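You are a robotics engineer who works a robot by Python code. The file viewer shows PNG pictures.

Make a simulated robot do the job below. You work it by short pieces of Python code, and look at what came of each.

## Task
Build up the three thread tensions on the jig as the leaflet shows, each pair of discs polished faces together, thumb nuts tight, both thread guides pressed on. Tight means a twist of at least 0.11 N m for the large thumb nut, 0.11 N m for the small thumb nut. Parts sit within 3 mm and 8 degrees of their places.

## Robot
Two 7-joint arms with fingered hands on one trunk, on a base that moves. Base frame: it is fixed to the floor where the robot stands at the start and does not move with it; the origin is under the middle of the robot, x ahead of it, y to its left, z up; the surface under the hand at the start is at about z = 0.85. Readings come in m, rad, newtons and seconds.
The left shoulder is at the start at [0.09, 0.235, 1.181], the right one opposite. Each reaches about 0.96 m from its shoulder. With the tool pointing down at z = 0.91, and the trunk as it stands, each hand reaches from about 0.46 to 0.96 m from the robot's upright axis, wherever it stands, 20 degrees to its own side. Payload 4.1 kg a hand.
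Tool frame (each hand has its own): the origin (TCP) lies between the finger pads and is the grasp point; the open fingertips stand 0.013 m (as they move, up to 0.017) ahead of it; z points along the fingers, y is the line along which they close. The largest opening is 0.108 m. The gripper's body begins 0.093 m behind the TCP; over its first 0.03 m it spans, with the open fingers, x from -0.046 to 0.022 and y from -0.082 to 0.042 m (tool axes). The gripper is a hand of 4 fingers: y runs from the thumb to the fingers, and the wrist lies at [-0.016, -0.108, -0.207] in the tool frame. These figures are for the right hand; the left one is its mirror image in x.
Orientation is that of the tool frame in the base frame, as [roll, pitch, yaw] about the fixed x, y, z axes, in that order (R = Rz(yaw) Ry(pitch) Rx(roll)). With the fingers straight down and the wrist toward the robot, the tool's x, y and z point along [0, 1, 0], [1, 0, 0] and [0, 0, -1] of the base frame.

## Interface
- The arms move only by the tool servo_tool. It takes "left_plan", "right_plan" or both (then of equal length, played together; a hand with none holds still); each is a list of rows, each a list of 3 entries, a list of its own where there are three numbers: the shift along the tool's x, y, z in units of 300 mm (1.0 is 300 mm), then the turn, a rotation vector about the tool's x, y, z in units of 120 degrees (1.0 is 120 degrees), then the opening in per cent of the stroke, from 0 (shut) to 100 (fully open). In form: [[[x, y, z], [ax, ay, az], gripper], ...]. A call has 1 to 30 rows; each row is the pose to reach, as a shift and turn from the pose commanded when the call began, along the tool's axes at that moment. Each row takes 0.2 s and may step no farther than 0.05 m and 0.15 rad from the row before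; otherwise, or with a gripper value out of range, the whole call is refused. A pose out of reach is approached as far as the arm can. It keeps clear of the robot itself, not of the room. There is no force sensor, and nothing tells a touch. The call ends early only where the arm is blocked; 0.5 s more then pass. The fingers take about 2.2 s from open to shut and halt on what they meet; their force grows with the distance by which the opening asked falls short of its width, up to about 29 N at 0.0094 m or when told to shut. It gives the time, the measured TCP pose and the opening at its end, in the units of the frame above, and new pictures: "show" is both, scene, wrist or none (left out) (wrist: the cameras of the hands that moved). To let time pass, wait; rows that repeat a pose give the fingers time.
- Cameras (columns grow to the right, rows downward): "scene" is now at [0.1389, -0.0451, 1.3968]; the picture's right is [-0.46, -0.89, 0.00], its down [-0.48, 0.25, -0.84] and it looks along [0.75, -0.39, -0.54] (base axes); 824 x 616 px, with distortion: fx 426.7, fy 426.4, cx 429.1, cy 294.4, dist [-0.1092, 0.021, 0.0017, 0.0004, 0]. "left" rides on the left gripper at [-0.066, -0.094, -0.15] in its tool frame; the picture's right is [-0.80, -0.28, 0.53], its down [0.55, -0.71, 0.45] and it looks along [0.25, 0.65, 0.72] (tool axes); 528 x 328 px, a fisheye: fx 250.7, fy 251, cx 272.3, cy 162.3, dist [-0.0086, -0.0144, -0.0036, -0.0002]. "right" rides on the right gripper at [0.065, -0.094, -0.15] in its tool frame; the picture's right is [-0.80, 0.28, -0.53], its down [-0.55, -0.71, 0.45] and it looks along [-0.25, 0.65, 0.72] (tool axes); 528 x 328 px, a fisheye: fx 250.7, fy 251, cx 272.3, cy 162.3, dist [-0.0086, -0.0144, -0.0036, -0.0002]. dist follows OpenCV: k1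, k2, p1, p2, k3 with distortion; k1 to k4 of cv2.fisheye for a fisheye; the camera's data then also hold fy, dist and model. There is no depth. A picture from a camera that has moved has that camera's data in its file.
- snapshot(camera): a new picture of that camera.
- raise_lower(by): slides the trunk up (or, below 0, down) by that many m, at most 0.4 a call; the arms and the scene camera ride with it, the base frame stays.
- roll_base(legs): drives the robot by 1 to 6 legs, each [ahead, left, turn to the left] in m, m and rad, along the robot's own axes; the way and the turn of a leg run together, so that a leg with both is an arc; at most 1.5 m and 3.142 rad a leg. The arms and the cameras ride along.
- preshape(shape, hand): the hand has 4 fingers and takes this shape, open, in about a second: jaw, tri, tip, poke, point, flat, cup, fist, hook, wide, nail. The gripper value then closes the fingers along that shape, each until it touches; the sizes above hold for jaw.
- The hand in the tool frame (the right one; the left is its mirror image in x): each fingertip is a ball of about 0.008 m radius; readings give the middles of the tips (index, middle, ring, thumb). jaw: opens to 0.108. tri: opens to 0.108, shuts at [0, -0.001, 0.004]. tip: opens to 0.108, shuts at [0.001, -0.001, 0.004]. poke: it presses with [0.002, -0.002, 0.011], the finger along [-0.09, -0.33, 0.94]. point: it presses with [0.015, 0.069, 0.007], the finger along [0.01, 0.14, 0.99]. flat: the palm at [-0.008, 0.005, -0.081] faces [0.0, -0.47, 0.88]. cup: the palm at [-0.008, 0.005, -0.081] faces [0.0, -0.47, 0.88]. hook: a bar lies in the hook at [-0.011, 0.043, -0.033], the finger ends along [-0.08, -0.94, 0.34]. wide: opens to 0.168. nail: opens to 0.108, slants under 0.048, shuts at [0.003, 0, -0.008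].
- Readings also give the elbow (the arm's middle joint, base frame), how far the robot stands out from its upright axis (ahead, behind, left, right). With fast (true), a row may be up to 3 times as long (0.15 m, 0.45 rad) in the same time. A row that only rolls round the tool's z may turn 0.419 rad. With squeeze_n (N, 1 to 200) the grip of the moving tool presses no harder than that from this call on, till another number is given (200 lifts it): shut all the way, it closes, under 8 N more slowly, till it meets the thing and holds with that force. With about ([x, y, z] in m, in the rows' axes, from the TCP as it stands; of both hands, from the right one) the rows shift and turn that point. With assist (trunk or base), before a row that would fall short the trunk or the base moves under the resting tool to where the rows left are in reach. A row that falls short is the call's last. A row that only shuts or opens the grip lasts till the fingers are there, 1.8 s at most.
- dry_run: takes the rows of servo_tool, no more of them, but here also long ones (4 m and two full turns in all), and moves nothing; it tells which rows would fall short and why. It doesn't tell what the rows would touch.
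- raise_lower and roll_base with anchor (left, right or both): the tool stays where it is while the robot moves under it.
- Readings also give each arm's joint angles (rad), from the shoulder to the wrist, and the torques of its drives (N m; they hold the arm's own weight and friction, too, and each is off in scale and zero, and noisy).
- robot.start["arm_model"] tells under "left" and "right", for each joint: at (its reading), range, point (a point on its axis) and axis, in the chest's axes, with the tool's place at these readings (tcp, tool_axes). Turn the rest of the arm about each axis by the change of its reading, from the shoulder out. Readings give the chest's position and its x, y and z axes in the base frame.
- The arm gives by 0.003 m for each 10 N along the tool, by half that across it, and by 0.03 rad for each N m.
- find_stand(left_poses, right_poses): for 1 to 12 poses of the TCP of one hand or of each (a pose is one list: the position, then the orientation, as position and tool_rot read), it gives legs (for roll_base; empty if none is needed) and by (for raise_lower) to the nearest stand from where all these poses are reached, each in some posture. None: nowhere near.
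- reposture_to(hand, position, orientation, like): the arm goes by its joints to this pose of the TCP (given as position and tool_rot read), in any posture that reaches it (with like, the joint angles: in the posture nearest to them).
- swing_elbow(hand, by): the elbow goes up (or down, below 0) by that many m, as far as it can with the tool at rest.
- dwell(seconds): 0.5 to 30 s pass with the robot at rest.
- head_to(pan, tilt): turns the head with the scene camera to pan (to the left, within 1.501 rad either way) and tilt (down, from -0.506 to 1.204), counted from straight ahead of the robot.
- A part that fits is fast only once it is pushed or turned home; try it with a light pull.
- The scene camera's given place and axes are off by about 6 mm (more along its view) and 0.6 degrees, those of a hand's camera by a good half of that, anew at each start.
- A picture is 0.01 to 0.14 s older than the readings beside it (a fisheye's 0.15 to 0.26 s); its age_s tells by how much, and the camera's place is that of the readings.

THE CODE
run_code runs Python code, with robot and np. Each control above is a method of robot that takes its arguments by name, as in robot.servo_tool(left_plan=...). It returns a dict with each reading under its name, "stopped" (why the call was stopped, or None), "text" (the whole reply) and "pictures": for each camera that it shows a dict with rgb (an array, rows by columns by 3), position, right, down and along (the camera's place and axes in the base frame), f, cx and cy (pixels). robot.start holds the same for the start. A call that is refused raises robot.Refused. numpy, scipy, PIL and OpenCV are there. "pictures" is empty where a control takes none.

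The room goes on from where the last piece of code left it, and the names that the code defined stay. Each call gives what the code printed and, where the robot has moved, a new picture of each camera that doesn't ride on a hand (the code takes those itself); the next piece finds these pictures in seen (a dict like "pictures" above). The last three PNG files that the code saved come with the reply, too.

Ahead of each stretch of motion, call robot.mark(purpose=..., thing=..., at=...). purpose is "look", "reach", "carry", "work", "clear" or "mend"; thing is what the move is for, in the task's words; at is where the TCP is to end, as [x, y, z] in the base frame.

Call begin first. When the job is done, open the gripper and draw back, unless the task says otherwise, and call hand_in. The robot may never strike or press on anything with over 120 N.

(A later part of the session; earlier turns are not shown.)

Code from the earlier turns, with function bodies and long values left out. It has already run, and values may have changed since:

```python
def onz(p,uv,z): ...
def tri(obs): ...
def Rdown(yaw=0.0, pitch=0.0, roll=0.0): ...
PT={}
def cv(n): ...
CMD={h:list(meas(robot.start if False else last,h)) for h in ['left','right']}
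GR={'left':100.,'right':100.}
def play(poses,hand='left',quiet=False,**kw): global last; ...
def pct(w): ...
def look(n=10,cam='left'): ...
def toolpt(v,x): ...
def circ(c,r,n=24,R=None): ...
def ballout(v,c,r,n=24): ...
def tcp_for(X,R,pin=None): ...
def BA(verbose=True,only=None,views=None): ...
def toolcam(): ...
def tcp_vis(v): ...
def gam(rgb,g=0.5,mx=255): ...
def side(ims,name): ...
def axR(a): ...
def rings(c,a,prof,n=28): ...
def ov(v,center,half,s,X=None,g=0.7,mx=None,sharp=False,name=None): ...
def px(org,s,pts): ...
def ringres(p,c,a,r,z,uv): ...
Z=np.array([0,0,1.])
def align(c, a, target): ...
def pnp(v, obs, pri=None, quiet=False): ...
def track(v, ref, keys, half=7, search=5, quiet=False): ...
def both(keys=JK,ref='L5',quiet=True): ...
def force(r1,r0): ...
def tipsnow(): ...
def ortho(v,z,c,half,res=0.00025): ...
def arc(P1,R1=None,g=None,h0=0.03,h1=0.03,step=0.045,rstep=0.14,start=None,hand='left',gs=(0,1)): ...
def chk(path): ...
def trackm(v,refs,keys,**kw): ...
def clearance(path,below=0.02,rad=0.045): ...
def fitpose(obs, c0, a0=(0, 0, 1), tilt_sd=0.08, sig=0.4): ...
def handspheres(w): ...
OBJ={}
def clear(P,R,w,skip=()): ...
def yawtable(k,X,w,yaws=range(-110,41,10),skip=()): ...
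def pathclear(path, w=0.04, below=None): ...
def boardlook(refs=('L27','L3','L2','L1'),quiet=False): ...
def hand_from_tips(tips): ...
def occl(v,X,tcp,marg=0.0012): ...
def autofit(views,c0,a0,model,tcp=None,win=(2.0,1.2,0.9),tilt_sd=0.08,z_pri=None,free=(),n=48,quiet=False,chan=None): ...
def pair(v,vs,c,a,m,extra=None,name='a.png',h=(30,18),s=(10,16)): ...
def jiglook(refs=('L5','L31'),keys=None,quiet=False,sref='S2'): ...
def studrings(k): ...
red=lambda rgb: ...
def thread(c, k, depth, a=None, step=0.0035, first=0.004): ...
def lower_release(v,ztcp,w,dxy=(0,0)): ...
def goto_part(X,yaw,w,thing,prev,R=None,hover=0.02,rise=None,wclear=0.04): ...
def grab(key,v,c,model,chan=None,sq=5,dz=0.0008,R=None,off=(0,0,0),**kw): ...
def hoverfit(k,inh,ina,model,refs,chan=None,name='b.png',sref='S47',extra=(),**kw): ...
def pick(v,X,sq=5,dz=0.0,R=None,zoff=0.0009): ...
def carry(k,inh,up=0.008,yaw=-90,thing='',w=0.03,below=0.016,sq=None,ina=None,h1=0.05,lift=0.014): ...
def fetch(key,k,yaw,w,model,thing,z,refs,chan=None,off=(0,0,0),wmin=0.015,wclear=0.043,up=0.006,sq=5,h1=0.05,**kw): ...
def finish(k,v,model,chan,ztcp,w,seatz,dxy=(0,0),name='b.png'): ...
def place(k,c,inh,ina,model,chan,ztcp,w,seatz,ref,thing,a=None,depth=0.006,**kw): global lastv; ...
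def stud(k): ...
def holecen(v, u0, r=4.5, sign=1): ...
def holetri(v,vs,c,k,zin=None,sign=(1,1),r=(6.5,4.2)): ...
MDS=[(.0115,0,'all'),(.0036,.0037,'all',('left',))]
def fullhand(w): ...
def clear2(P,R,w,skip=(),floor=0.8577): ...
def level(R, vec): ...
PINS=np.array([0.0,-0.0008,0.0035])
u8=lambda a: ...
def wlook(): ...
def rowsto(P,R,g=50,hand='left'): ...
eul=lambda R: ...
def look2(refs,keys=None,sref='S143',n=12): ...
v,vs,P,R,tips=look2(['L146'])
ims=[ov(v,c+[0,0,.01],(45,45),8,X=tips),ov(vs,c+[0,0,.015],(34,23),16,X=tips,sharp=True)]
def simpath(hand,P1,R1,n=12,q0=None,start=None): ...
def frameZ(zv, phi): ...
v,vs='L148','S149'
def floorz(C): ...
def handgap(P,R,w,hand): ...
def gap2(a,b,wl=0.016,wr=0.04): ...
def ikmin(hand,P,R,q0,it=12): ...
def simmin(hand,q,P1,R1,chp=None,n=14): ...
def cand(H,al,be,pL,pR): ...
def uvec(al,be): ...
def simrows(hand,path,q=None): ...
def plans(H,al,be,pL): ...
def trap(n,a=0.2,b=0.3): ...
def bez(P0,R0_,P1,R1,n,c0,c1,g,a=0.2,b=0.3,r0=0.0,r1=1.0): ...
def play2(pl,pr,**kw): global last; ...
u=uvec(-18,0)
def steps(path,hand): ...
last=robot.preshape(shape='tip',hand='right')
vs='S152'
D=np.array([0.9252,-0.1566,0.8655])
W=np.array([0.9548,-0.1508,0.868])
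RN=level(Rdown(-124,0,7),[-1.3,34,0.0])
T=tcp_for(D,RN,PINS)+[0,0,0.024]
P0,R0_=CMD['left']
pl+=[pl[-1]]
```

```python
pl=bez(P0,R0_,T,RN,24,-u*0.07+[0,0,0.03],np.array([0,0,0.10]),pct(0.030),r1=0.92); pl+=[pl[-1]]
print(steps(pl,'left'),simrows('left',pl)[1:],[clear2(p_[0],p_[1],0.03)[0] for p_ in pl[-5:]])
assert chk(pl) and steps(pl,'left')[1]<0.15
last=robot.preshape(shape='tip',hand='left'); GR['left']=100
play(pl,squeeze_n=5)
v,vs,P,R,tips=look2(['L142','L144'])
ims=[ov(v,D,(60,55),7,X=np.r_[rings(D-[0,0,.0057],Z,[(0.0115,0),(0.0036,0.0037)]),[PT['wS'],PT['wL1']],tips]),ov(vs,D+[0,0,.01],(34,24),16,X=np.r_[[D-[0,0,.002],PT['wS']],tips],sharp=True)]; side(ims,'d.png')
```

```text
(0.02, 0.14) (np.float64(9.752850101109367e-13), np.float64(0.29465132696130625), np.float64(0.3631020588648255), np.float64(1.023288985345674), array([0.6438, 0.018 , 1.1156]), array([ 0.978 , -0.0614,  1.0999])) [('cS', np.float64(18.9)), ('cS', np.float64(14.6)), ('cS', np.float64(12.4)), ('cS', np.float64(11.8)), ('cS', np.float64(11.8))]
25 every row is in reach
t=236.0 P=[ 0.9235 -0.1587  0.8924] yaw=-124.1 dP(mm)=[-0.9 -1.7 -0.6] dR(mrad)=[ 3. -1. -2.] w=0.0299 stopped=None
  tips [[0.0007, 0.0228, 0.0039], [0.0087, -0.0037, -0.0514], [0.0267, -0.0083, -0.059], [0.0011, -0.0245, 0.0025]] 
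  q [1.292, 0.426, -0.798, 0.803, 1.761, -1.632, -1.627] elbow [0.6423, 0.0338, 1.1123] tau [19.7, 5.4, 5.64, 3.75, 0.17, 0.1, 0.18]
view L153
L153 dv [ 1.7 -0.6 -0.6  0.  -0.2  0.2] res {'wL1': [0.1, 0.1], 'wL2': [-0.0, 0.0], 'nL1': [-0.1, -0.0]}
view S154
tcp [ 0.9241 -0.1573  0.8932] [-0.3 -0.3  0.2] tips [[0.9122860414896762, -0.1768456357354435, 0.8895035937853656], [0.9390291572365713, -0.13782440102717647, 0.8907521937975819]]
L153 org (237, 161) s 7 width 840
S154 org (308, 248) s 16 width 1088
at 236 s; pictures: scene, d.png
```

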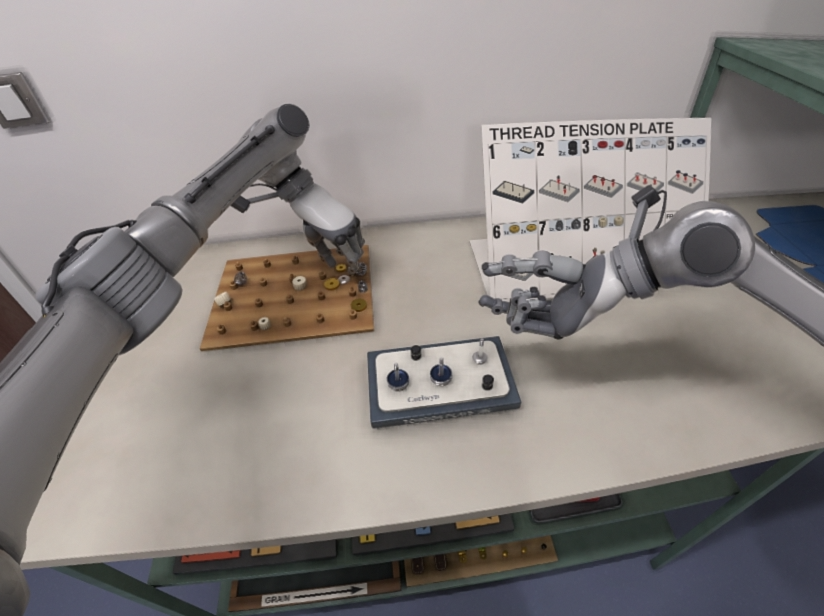

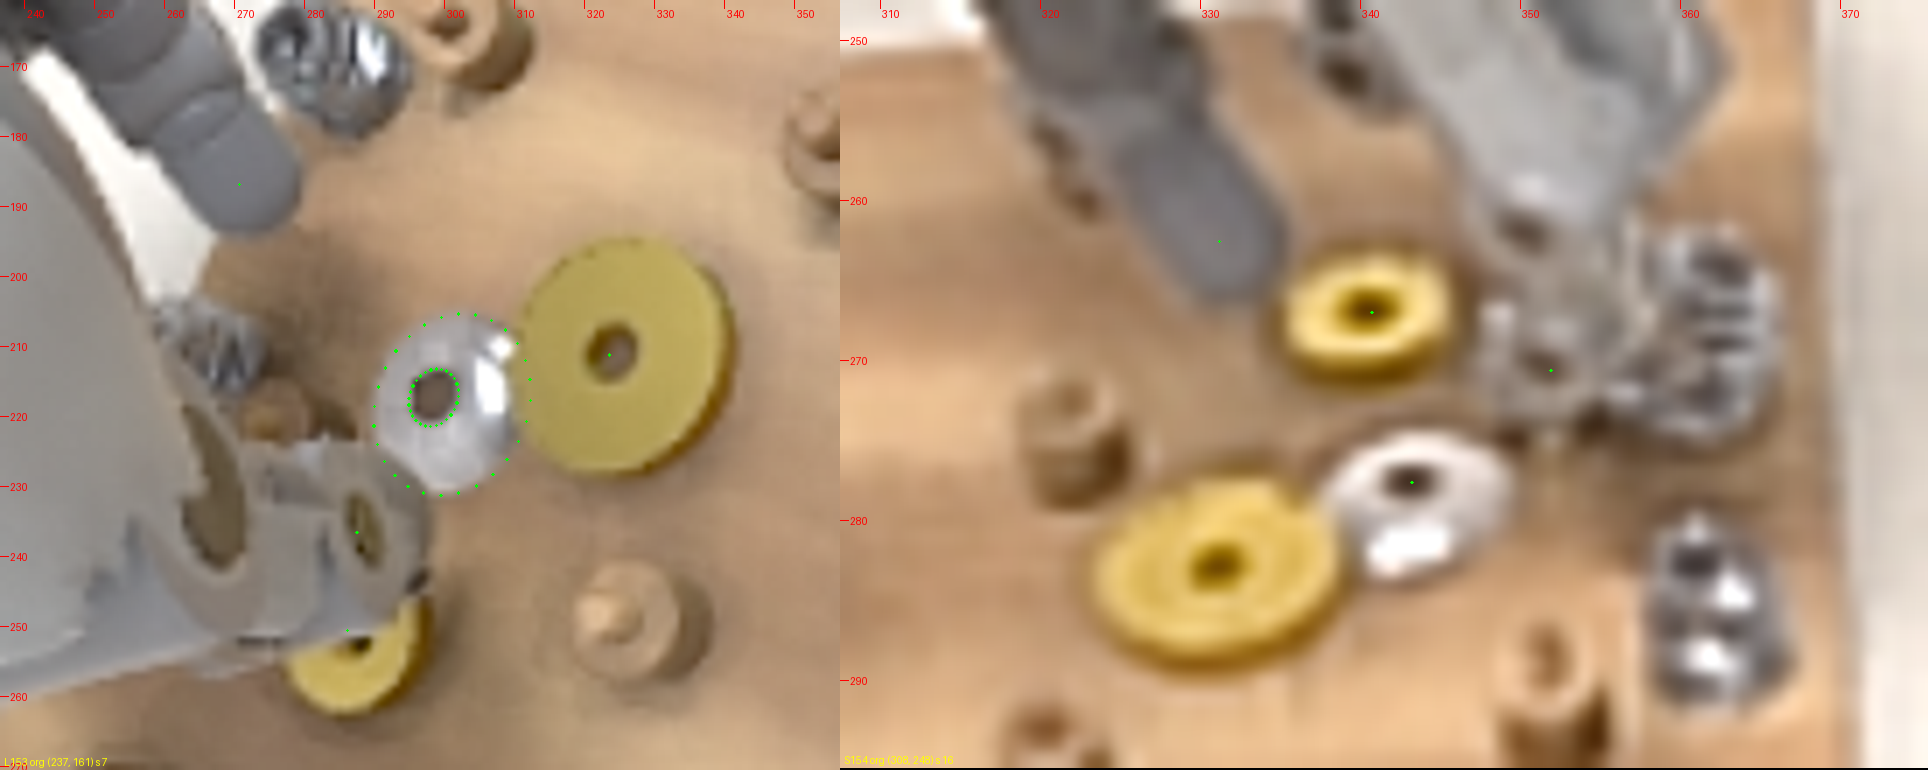

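```python
u1,_=holecen(v,(298.3,217.2),6,-1); us,_=holecen(vs,(343.3,277.6),2.6,-1); h,e=tri([(cv(v),u1),(cv(vs),us)]); print('disc',h,e)
u1,_=holecen(v,(323.8,210.8),6.5,-1); us,_=holecen(vs,(331,282.8),3,-1); hw,e=tri([(cv(v),u1),(cv(vs),us)]); print('wL1',hw,e,np.linalg.norm((h-hw)[:2]))
cw,aw,m=autofit([v,vs],hw,Z,[(0.014,0,'far')],(P,R),free=[(0,0)]); 
cw2,aw,m2=autofit(['L142','S143'],PT['wL1'],Z,[(0.014,0,'far')],None,free=[(0,0)]); 
cs,aw,m3=autofit(['L142','S143'],PT['wS'],Z,[(0.0095,0,'far')],None,free=[(0,0)]); 
cd,ad,m4=autofit([v,vs],h-[0,0,.0037],Z,MDS,(P,R),free=[(0,0)]); 
print(onz(cv(v),np.array([[276.5,218.5]]),0.875), OBJ['peg24'])
```

```text
disc [ 0.9248 -0.1565  0.8637] [array([-0.01,  0.  ]), array([-0.,  0.])]
wL1 [ 0.9108 -0.1352  0.8656] [array([ 0.22, -0.03]), array([ 0.06, -0.07])] 0.025511651653529616
fit [ 0.9108 -0.1353  0.8653] tilt [-4.6  0.2] rms 0.28 sd [0.2 0.3 0.5 2.1 2.3] n {('L153', 0): 26, ('S154', 0): 13} model [[14.2, 0.0]]
fit [ 0.9109 -0.1358  0.8655] tilt [-1.5 -0.4] rms 0.18 sd [0.1 0.3 0.6 2.6 3.2] n {('L142', 0): 26, ('S143', 0): 11} model [[13.9, 0.0]]
fit [ 0.9545 -0.1503  0.8662] tilt [ 0.8 -1.2] rms 0.16 sd [0.2 0.3 0.6 3.4 3.1] n {('L142', 0): 19, ('S143', 0): 12} model [[9.4, 0.0]]
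fit [ 0.9252 -0.1561  0.8609] tilt [-0.4  1.9] rms 0.33 sd [0.1 0.1 0.2 1.  1. ] n {('L153', 0): 32, ('L153', 1): 14, ('S154', 0): 25} model [[11.1, 0.0], [3.6, 3.7]]
[[ 0.9342 -0.1682  0.875 ]] (array([ 0.9368, -0.1737]), 0.0065, 0.868)
at 236 s; pictures: none, as the robot has not moved
```

```python
D=np.array([0.9252,-0.1566,0.8655]); PT['wL1']=np.array([0.9111,-0.1355,0.865])
Tv=tcp_for(D,R,np.array([0.0003,-0.0008,0.003])); T=Tv-(P-CMD['left'][0]); T[2]=0.8675
g=GR['left']; P0=CMD['left'][0]
path=[(np.r_[T[:2],z],RN,g) for z in (0.887,0.880,0.874,0.870,0.868,T[2],T[2])]
r0=last; r=play(path); print(force(r,r0))
v,vs,P,R,tips=look2([v])
ims=[ov(v,D,(50,50),7,X=np.r_[rings(D-[0,0,.0057],Z,[(0.0115,0),(0.0036,0.0037)]),[PT['wS'],PT['wL1']],tips]),ov(vs,D+[0,0,.01],(34,22),16,X=np.r_[[D-[0,0,.002],PT['wS']],tips],sharp=True)]; side(ims,'d.png')
```

```text
t=237.7 P=[ 0.9226 -0.1557  0.8708] yaw=-124.2 dP(mm)=[-1.9  0.9  3.3] dR(mrad)=[ 4. -1. -4.] w=0.0304 stopped=None
  tips [[0.0007, 0.0228, 0.0039], [0.0087, -0.0037, -0.0514], [0.0267, -0.0083, -0.059], [0.0011, -0.0245, 0.0025]] 
  q [1.278, 0.398, -0.799, 0.752, 1.74, -1.616, -1.672] elbow [0.6375, 0.0256, 1.1034] tau [16.09, 2.83, 2.88, 2.03, -0.29, 0.25, 0.01]
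[ 1.  -0.8 -7.9]
view L155
L155 dv [ 0.5  0.1 -0.2 -0.7 -0.2 -0.9] res {'wL1': [0.0, -0.1], 'wL2': [-0.1, -0.1], 'nL1': [0.0, 0.0], 'nS': [0.0, 0.2]}
view S156
tcp [ 0.9231 -0.1569  0.8726] [-1.3 -0.4  5.1] tips [[0.9112877552252053, -0.17645971076539174, 0.8689033074062751], [0.9380925443991915, -0.13748425829580344, 0.8702551143928737]]
L155 org (231, 162) s 7 width 700
S156 org (308, 250) s 16 width 1088
at 238 s; pictures: scene, d.png
```

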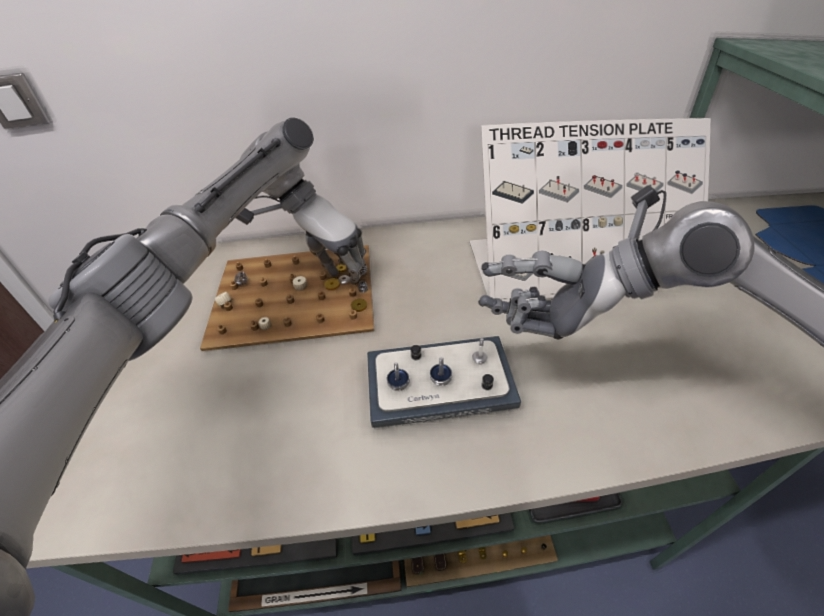

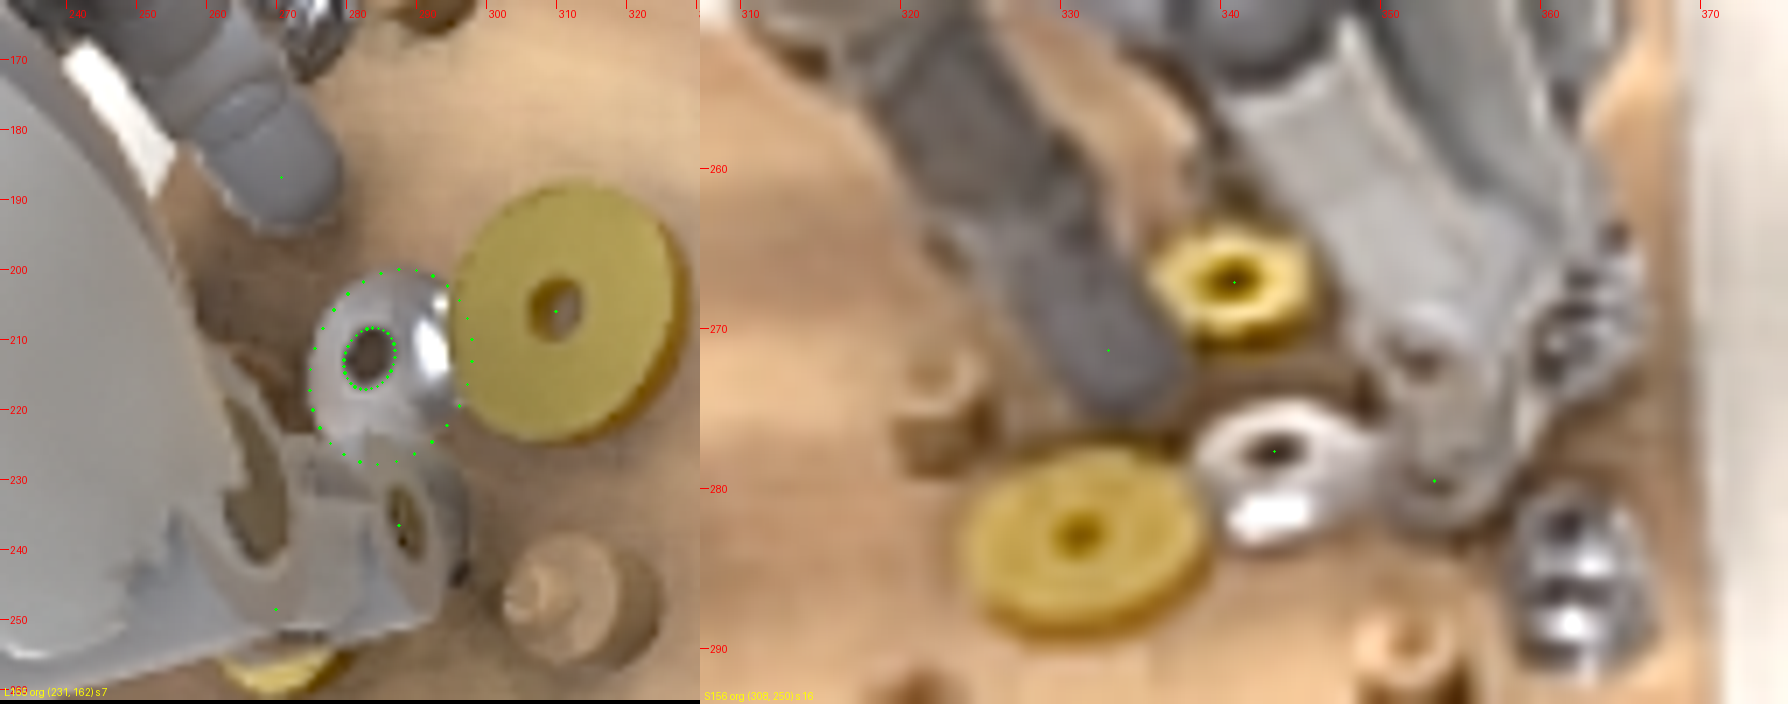

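```python
P0,Rc=CMD['left']; T=P0+[0.0005,0,0.0015]
robot.mark(purpose='mend',thing='small upper disc: slide it to the corner of the board',at=T.tolist())
r=play([(T,Rc,GR['left']),(T,Rc,0)],squeeze_n=3); print(force(r,r0))
v,vs,P,R,tips=look2([v])
ims=[ov(v,D,(50,50),7,X=np.r_[rings(D-[0,0,.0057],Z,[(0.0115,0),(0.0036,0.0037)]),[PT['wS'],PT['wL1']],tips]),ov(vs,D+[0,0,.01],(34,22),16,X=np.r_[[D-[0,0,.002],PT['wS']],tips],sharp=True)]; side(ims,'d.png')
```

```text
t=238.6 P=[ 0.9224 -0.158   0.8718] yaw=-124.1 dP(mm)=[-2.6 -1.4  2.8] dR(mrad)=[-1.  3. -3.] w=0.022 stopped=None
  tips [[-0.0003, 0.0204, 0.0046], [0.0087, -0.0037, -0.0514], [0.0267, -0.0083, -0.059], [0.0001, -0.0178, 0.0024]] 
  q [1.278, 0.396, -0.796, 0.75, 1.744, -1.618, -1.674] elbow [0.6434, 0.0256, 1.1009] tau [17.74, 5.94, 3.68, 2.01, -0.58, 0.16, 0.09]
[ 1.5  1.6 -4.1]
view L157
L157 dv [ 0.4  0.5 -0.1 -0.1 -0.  -0. ] res {'wL1': [0.0, 0.1], 'wL2': [-0.0, -0.1], 'nL1': [0.0, -0.0], 'nS': [-0.0, 0.0]}
view S158
tcp [ 0.9225 -0.1586  0.8732] [-2.5 -2.   4.2] tips [[0.9112143231915711, -0.17558296579489566, 0.8688260468832802], [0.9328819151424612, -0.14409967916001098, 0.8707123452996008]]
L157 org (233, 163) s 7 width 700
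S158 org (308, 250) s 16 width 1088
at 239 s; pictures: scene, d.png
```

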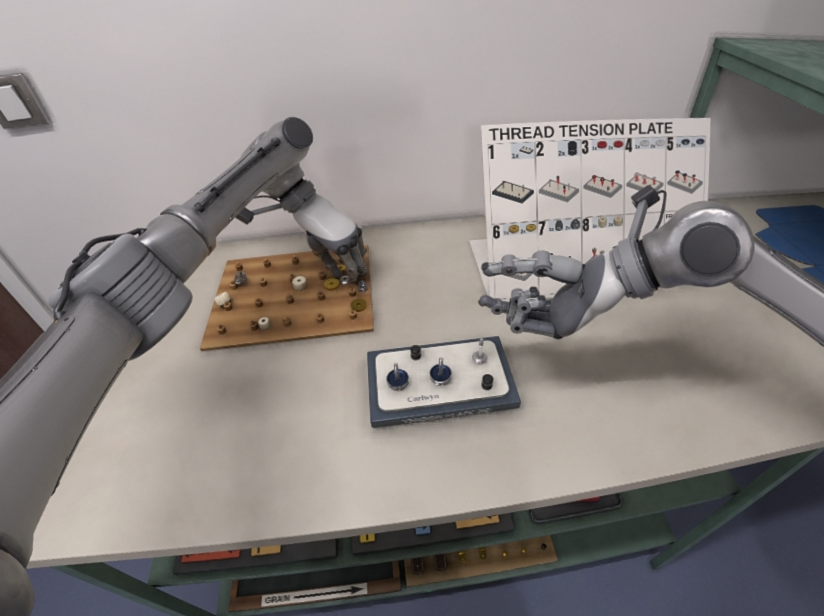

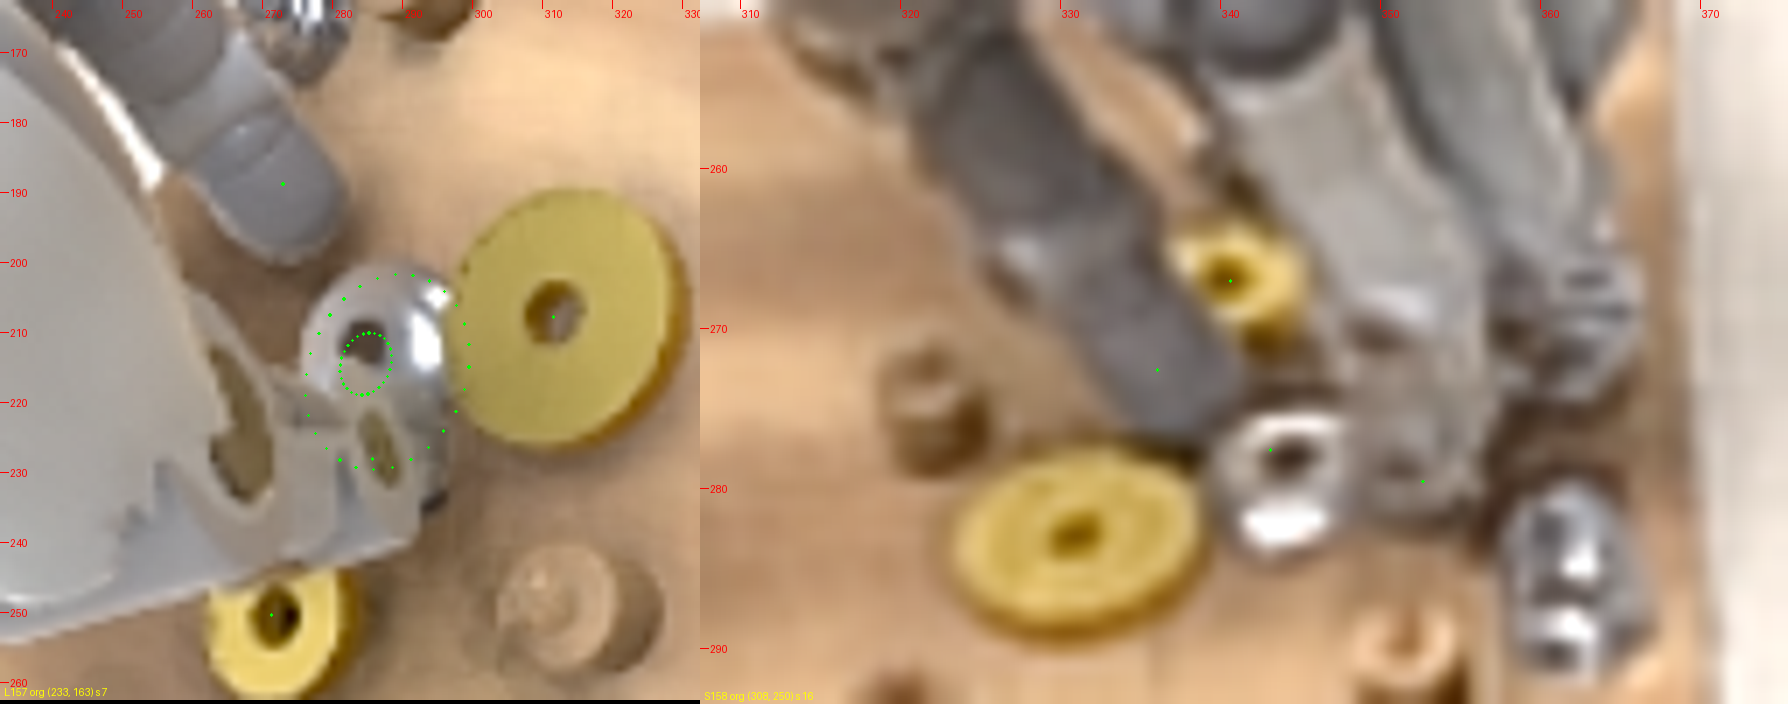

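```python
P0,Rc=CMD['left']; T=P0+[-0.0008,-0.0012,0.0028]
r=play([(T,Rc,0)]*3,squeeze_n=3); print(force(r,r0))
v,vs,P,R,tips=look2([v])
ims=[ov(v,D,(50,50),7,X=np.r_[rings(D-[0,0,.0057],Z,[(0.0115,0),(0.0036,0.0037)]),[PT['wS'],PT['wL1']],tips]),ov(vs,D+[0,0,.01],(34,22),16,X=np.r_[[D-[0,0,.002],PT['wS']],tips],sharp=True)]; side(ims,'d.png')
```

```text
t=239.8 P=[ 0.9228 -0.157   0.8733] yaw=-124.0 dP(mm)=[-1.4  0.8  1.5] dR(mrad)=[ 3. -2. -1.] w=0.0078 stopped=None
  tips [[-0.0002, 0.0082, 0.0041], [0.0091, -0.0042, -0.0567], [0.0265, -0.0078, -0.0655], [-0.0005, -0.0116, 0.0031]] 
  q [1.274, 0.405, -0.798, 0.773, 1.742, -1.616, -1.658] elbow [0.6389, 0.0252, 1.1025] tau [18.35, 5.81, 5.14, 3.41, 0.16, -0.1, 0.18]
[-0.8  0.4 -1.4]
view L159
L159 dv [ 0.1 -0.1 -1.   0.  -0.  -0.4] res {'wS': [0.0, -0.1], 'wL1': [-0.0, -0.0], 'wL2': [0.0, 0.0], 'nL1': [0.0, 0.1], 'nS': [0.0, 0.0]}
view S160
tcp [ 0.9228 -0.1576  0.8739] [-1.4  0.2  2.1] tips [[0.9184588964977701, -0.16458900234106769, 0.8698202709661206], [0.929241997670179, -0.14797275939462748, 0.8706892930892396]]
L159 org (233, 163) s 7 width 700
S160 org (308, 250) s 16 width 1088
at 240 s; pictures: scene, d.png
```

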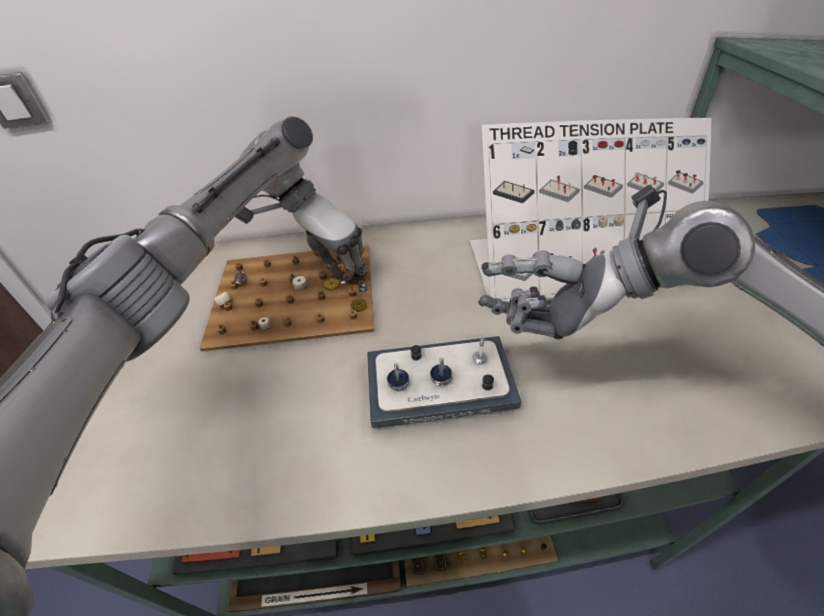

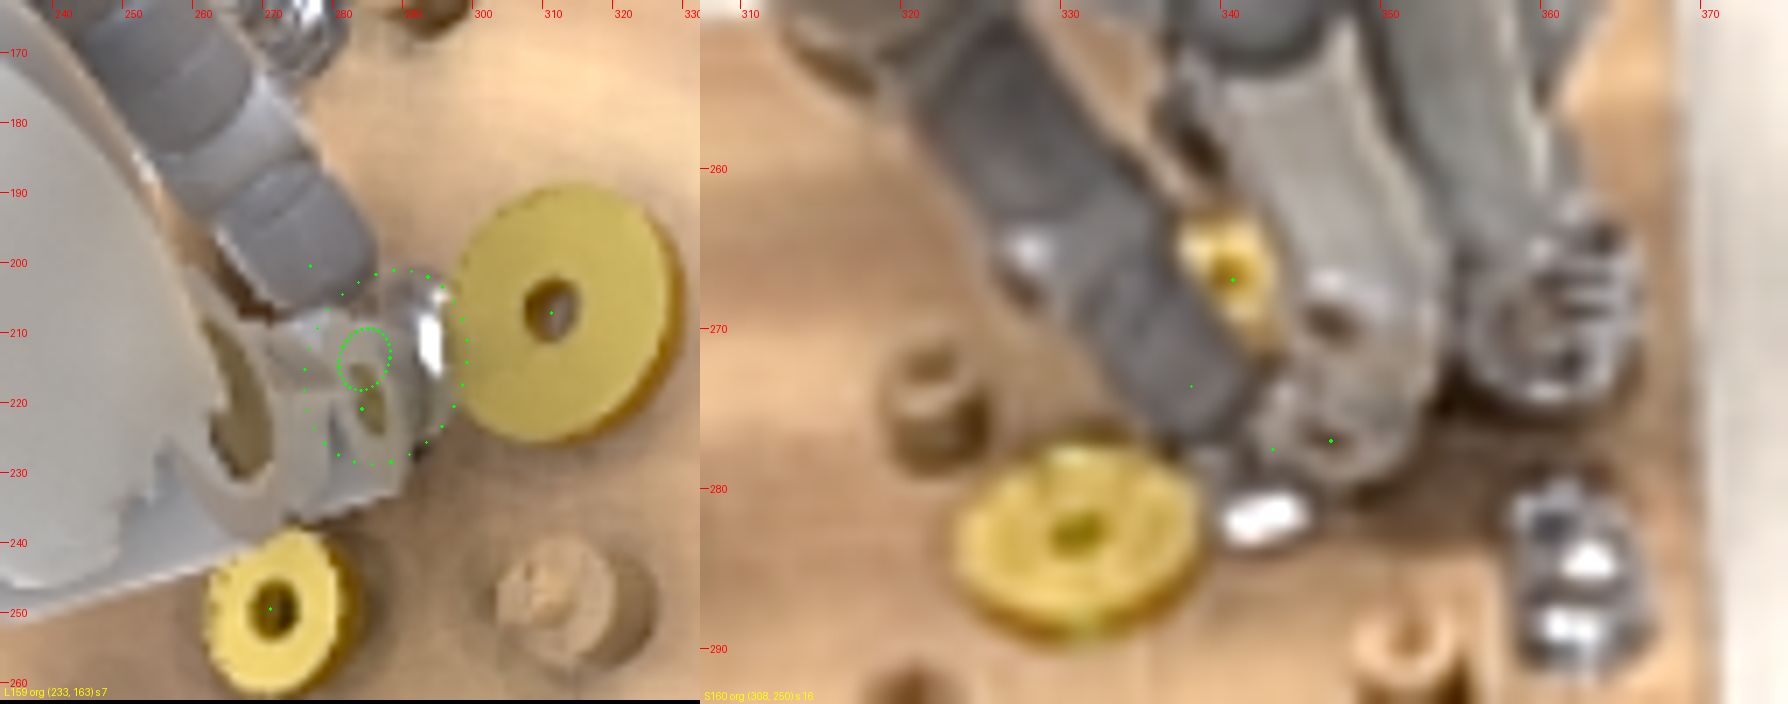

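```python
OBJ['wL1']=(PT['wL1'][:2],0.0142,0.865); OBJ['cS']=(np.array([0.890,-0.193]),0.0095,0.880)
way=np.array([(0.9245,-0.1572),(0.9186,-0.1635),(0.911,-0.1648),(0.901,-0.163),(0.8937,-0.1587),(0.886,-0.1535),(0.872,-0.149),(0.85,-0.148),(0.826,-0.149),(0.808,-0.156),(0.803,-0.175),(0.8025,-0.2035)])
PIND=np.array([-0.0003,-0.0017,0.0036])
for w_ in way:
    s=f'{w_}'
    for yaw in (-90,-105,-124,-140):
        R_=Rdown(yaw,0,7); T=tcp_for(np.r_[w_,0.870],R_,PIND); s+=f' | {yaw} '+str([(k,float(x)) for k,x in clear2(T,R_,0.005)[:1]])
    print(s)
# where are the board's front right corner and the pegs really?
side([ov('L142',[0.7946,-0.2116,0.858],(50,40),6,X=[PT['cFR']]+[np.r_[OBJ['peg04'][0],0.875]]),ov('L157',[0.7946,-0.2116,0.858],(50,40),6,X=[PT['cFR']]+[np.r_[OBJ[k][0],0.875] for k in ('peg04','peg03','peg14','peg13')]),ov('S143',[0.81,-0.19,0.858],(30,24),10,X=[PT['cFR']]+[np.r_[OBJ[k][0],0.875] for k in ('peg04','peg03','peg14','peg13')])],'a.png')
ov('L153',(360,160),(110,90),5,X=[PT['cFR']]+[np.r_[OBJ[k][0],0.875] for k in OBJ if k.startswith('peg')],name='b.png')
```

```text
[ 0.9245 -0.1572] | -90 [('peg24', -1.6)] | -105 [('wL1', 0.6)] | -124 [('wL1', 2.9)] | -140 [('wL1', 5.0)]
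[ 0.9186 -0.1635] | -90 [('wL1', 0.6)] | -105 [('wL1', 1.6)] | -124 [('cS', 2.0)] | -140 [('cS', 2.4)]
[ 0.911  -0.1648] | -90 [('wL1', 0.5)] | -105 [('cS', -0.4)] | -124 [('cS', -2.7)] | -140 [('cS', -0.7)]
[ 0.901 -0.163] | -90 [('cS', -3.3)] | -105 [('cS', -5.7)] | -124 [('cS', -3.5)] | -140 [('pin14', -4.0)]
[ 0.8937 -0.1587] | -90 [('cS', -3.2)] | -105 [('peg14', -3.7)] | -124 [('peg14', -5.5)] | -140 [('peg14', -5.0)]
[ 0.886  -0.1535] | -90 [('pin14', -4.0)] | -105 [('pin14', -4.6)] | -124 [('peg14', -2.6)] | -140 [('peg14', 0.1)]
[ 0.872 -0.149] | -90 [('peg14', 2.0)] | -105 [('pin13', 2.7)] | -124 [('pin13', 4.3)] | -140 [('peg13', 8.2)]
[ 0.85  -0.148] | -90 [('wL2', 4.0)] | -105 [('wL2', 4.4)] | -124 [('wL2', 6.4)] | -140 [('peg04', 8.8)]
[ 0.826 -0.149] | -90 [('pin04', 0.0)] | -105 [('peg04', 1.4)] | -124 [('peg04', 4.4)] | -140 [('peg04', 7.4)]
[ 0.808 -0.156] | -90 [('peg04', 5.5)] | -105 [('peg04', 8.5)] | -124 [('pin03', 8.4)] | -140 [('pin03', 11.2)]
[ 0.803 -0.175] | -90 [('peg04', 10.7)] | -105 [('peg04', 8.9)] | -124 [('peg04', 6.0)] | -140 [('peg04', 3.7)]
[ 0.8025 -0.2035] | -90 [('peg04', 14.2)] | -105 [('peg04', 11.1)] | -124 [('pin04', 6.7)] | -140 [('pin04', 5.9)]
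L142 org (405, 56) s 6 width 600
L157 org (256, 38) s 6 width 600
S143 org (330, 299) s 10 width 600
L153 org (250, 70) s 5 width 1100
at 240 s; pictures: a.png, b.png
```

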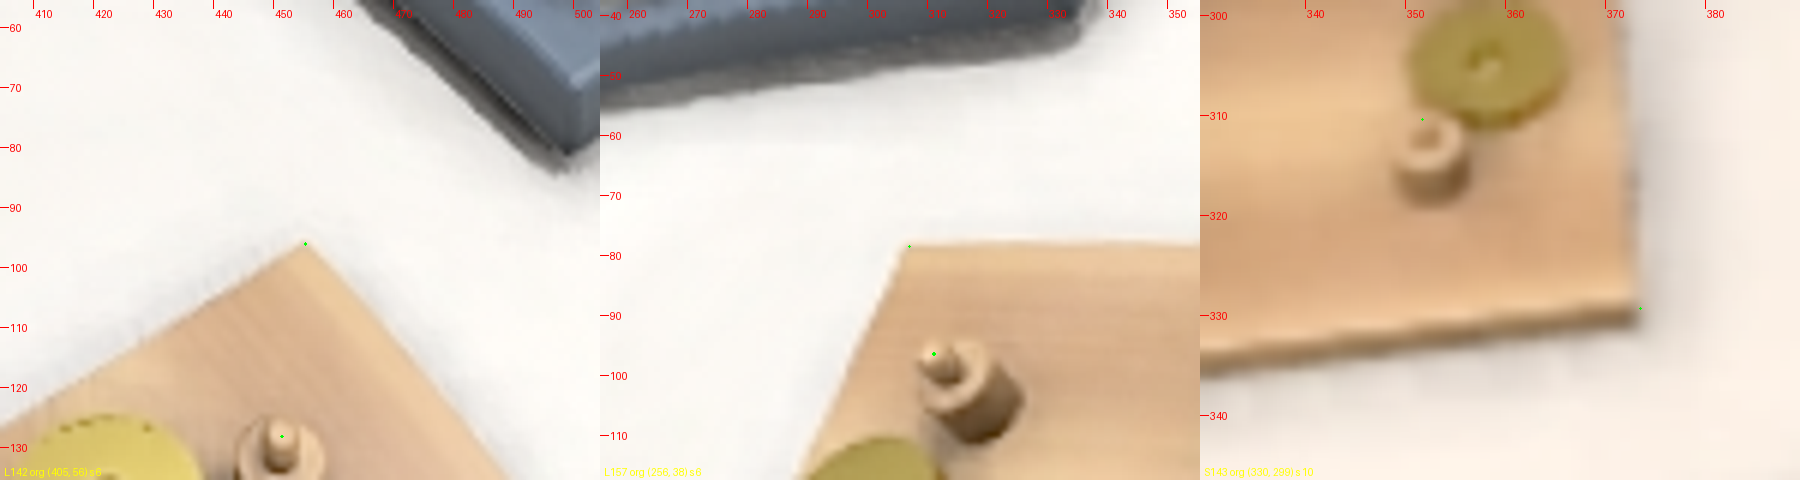

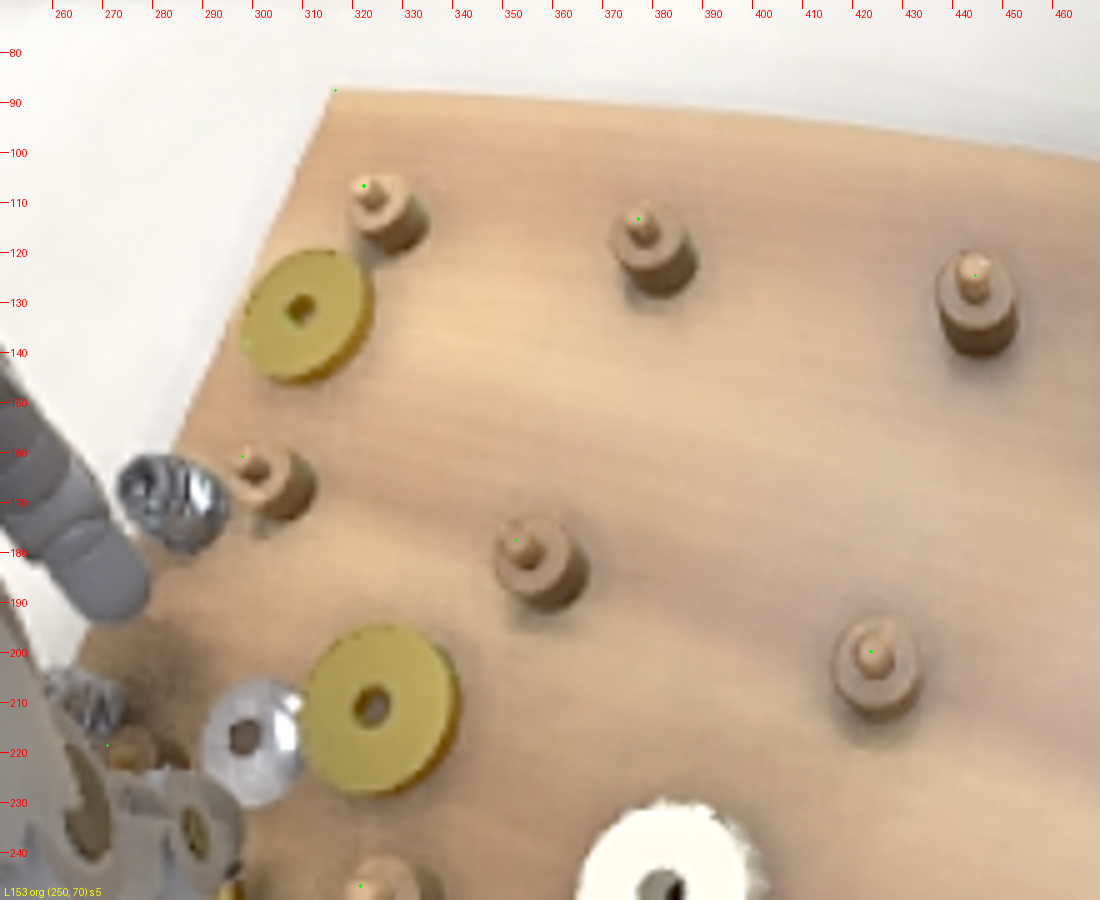

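```python
ht,e=tri([(cv('L153'),np.array([276.3,166.0])),(cv('S154'),np.array([361.0,282.6]))]); print(ht,e)
side([ov('L153',ht,22,12,X=rings(np.r_[ht[:2],0.858],Z,[(0.009,0.001),(0.005,ht[2]-0.858)]),sharp=True),ov('L142',ht,22,12,X=rings(np.r_[ht[:2],0.858],Z,[(0.009,0.001),(0.005,ht[2]-0.858)]),sharp=True),ov('L134',ht,22,12,X=rings(np.r_[ht[:2],0.858],Z,[(0.009,0.001),(0.005,ht[2]-0.858)]),sharp=True)],'a.png')
def dclear(xy):
    return min((np.linalg.norm(xy-o[0])-o[1]-0.0115,k) for k,o in OBJ.items() if not k.startswith('pin'))
def hclear(xy,yaw,lean=3):
    R_=Rdown(yaw,0,lean); T=tcp_for(np.r_[xy,0.8695],R_,PIND); k,x=clear2(T,R_,0.005)[0]; return x/1000,k
for x in (0.9245,0.919,0.913,0.907,0.901,0.894,0.886,0.876,0.86,0.84,0.826,0.812):
    best=[]
    for yaw in range(-130,-20,5):
        for y in np.arange(-0.176,-0.14,0.0015):
            dc=dclear(np.array([x,y]))[0]
            if dc<0: continue
            hc=hclear(np.array([x,y]),yaw); best.append((round(min(dc+0.001,hc[0])*1000,1),yaw,round(y,4),round(dc*1000,1),hc[1]))
    best.sort(reverse=True); seen_=set(); out=[]
    for b in best:
        if b[1] not in seen_: seen_.add(b[1]); out.append(b)
    print(x,[(float(b[0]),b[1],float(b[2]),b[4]) for b in out[:7]])
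```

```text
[ 0.8926 -0.1926  0.8776] [array([ 1.27, -0.19]), array([ 0.35, -0.55])]
L153 org (255, 143) s 12 width 528
L142 org (348, 128) s 12 width 528
L134 org (290, 80) s 12 width 528
0.9245 [(1.8, -110, -0.1595, 'peg24'), (1.8, -115, -0.1595, 'wL1'), (1.8, -120, -0.1595, 'wL1'), (1.8, -125, -0.1595, 'wL1'), (1.8, -130, -0.1595, 'wL1'), (0.9, -105, -0.1595, 'peg24'), (0.2, -100, -0.158, 'peg24')]
0.919 [(2.9, -115, -0.164, 'wL1'), (2.9, -120, -0.164, 'cS'), (2.8, -125, -0.1625, 'cS'), (2.6, -100, -0.1655, 'wL1'), (2.6, -105, -0.1655, 'wL1'), (2.6, -110, -0.1655, 'wL1'), (2.5, -130, -0.1625, 'cS')]
0.913 [(4.8, -90, -0.1715, 'wL1'), (4.4, -95, -0.176, 'cS'), (4.0, -85, -0.1715, 'cL2'), (3.1, -80, -0.17, 'cL2'), (2.7, -100, -0.1685, 'cS'), (2.1, -75, -0.167, 'wL1'), (1.3, -105, -0.1655, 'wL1')]
0.907 [(6.2, -70, -0.1715, 'cS'), (5.1, -65, -0.17, 'cL2'), (4.9, -75, -0.1715, 'cS'), (4.0, -60, -0.167, 'cL2'), (3.7, -80, -0.17, 'cS'), (3.1, -55, -0.1655, 'cL2'), (2.6, -25, -0.1625, 'pin24')]
0.901 [(5.5, -30, -0.164, 'peg14'), (5.5, -35, -0.164, 'cL2'), (5.5, -40, -0.164, 'cL2'), (5.5, -45, -0.164, 'wL1'), (5.4, -50, -0.164, 'wL1'), (4.8, -25, -0.164, 'peg14'), (4.8, -55, -0.1655, 'wL1')]
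0.894 [(3.6, -25, -0.158, 'wL1'), (3.6, -30, -0.158, 'wL1'), (3.6, -35, -0.158, 'wL1'), (3.6, -40, -0.158, 'wL1'), (3.6, -45, -0.158, 'wL1'), (3.6, -50, -0.158, 'wL1'), (3.6, -55, -0.158, 'wL1')]
0.886 [(5.3, -35, -0.152, 'wL1'), (5.3, -40, -0.152, 'peg14'), (5.3, -45, -0.152, 'peg14'), (5.2, -25, -0.1535, 'wL1'), (5.2, -30, -0.1535, 'wL1'), (4.5, -50, -0.1505, 'peg14'), (4.5, -55, -0.1505, 'peg14')]
0.876 [(8.3, -35, -0.146, 'peg14'), (8.1, -30, -0.1475, 'peg14'), (7.7, -25, -0.149, 'peg14'), (7.7, -40, -0.1445, 'peg13'), (7.0, -45, -0.1445, 'peg13'), (6.8, -130, -0.149, 'peg14'), (6.3, -50, -0.1445, 'peg13')]
0.86 [(11.6, -25, -0.1445, 'peg14'), (11.3, -75, -0.1415, 'peg13'), (10.7, -30, -0.143, 'pin03'), (10.7, -35, -0.143, 'pin03'), (10.6, -70, -0.1415, 'pin14'), (10.6, -80, -0.143, 'wL2'), (10.5, -40, -0.1415, 'pin03')]
0.84 [(9.6, -25, -0.149, 'peg03'), (9.0, -125, -0.1415, 'peg04'), (9.0, -130, -0.1415, 'peg04'), (8.6, -30, -0.149, 'peg03'), (8.3, -120, -0.1415, 'pin04'), (7.7, -35, -0.149, 'peg03'), (7.7, -115, -0.1415, 'pin04')]
0.826 [(10.7, -25, -0.149, 'peg03'), (9.9, -30, -0.149, 'peg04'), (8.9, -35, -0.149, 'peg04'), (7.8, -40, -0.149, 'peg04'), (6.8, -45, -0.149, 'peg04'), (6.5, -130, -0.1475, 'peg03'), (5.6, -50, -0.149, 'peg04')]
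0.812 [(11.0, -25, -0.146, 'peg04'), (9.8, -30, -0.1445, 'peg04'), (9.8, -35, -0.1445, 'peg04'), (9.1, -40, -0.1445, 'peg04'), (8.6, -130, -0.155, 'pin03'), (8.5, -45, -0.143, 'peg04'), (8.5, -50, -0.143, 'pin04')]
at 240 s; pictures: a.png
```

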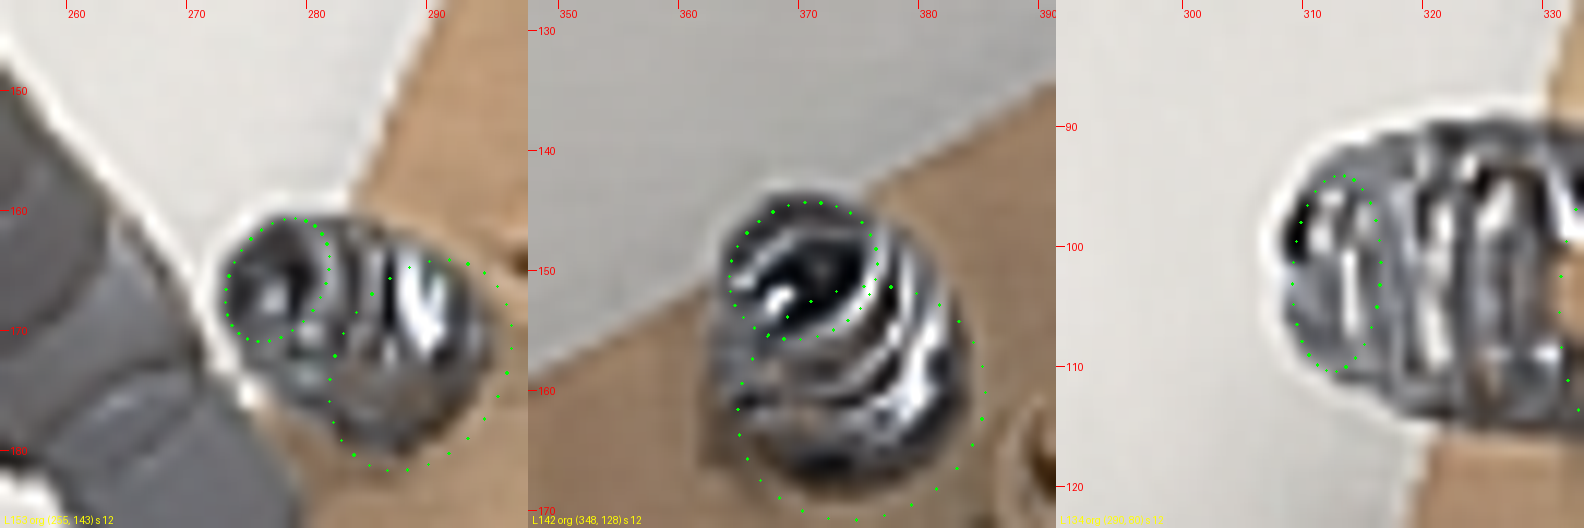

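```python
OBJ['cS']=(np.array([0.8928,-0.1932]),0.0087,0.879)
def dragpath(pts,zc,off,lean=5):
    out=[]
    for x,y,yaw in pts:
        R_=Rdown(yaw,0,lean); T=tcp_for(np.array([x,y,0]),R_,PIND)-off; T[2]=zc; out.append((T,R_,0))
    return out
pts=[(0.9228,-0.1598,-122),(0.9205,-0.1625,-117),(0.918,-0.165,-110),(0.9158,-0.1672,-103),(0.914,-0.169,-96),(0.9128,-0.170,-91),(0.9125,-0.1702,-90)]
path=dragpath(pts,0.871,np.array([-0.0006,0,0]))
print([hclear(np.array(p_[:2]),p_[2],5) for p_ in pts]); assert chk(path)
robot.mark(purpose='mend',thing='small upper disc: slide it to the corner of the board',at=[0.803,-0.203,0.872])
r=play(path,squeeze_n=3); print(force(r,r0))
def dview(v,vs,P,R,tips):
    X=P+R@PIND; X[2]=0.860; print('pinch',X)
    side([ov(v,X,(50,50),7,X=np.r_[rings(X,Z,[(0.0115,0)]),[PT['wS'],PT['wL1']],tips]),ov(vs,X+[0,0,.01],(34,22),16,X=np.r_[rings(X,Z,[(0.0115,0)]),tips],sharp=True)],'d.png')
v,vs,P,R,tips=look2(['L144',v]); dview(v,vs,P,R,tips)
```

```text
[(np.float64(0.0028), 'wL1'), (np.float64(0.0027), 'wL1'), (np.float64(0.0027), 'wL1'), (np.float64(0.0026), 'cS'), (np.float64(0.0028), 'cS'), (np.float64(0.0032), 'cS'), (np.float64(0.0033), 'cS')]
7 every row is in reach
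t=241.7 P=[ 0.9087 -0.1724  0.8726] yaw=-89.8 dP(mm)=[-4.4 -0.5  1.6] dR(mrad)=[1. 0. 4.] w=0.0088 stopped=None
  tips [[-0.0022, 0.008, 0.0035], [0.0091, -0.0042, -0.0567], [0.0269, -0.0069, -0.0664], [-0.001, -0.0107, 0.002]] 
  q [1.1, 0.586, -0.84, 1.319, 1.567, -1.23, -0.834] elbow [0.6094, 0.1118, 1.0642] tau [16.89, 4.57, 8.38, 3.23, -0.24, 0.61, 0.12]
[ 3.2 -1.3 -2.8]
view L161
L161 dv [ 0.5  0.6  0.2  0.4 -0.7 -1.3] res {'wS': [-0.1, -0.1], 'wL1': [-0.3, -0.0], 'wL2': [0.6, 0.1]}
view S162
tcp [ 0.9102 -0.1728  0.8738] [-2.9 -0.9  2.8] tips [[0.9083278392624505, -0.1808552441393095, 0.870105411476914], [0.9093716742916516, -0.1621519489889194, 0.8716793107587002]]
pinch [ 0.9102 -0.1712  0.86  ]
L161 org (237, 163) s 7 width 700
S162 org (316, 258) s 16 width 1088
at 242 s; pictures: scene, d.png
```

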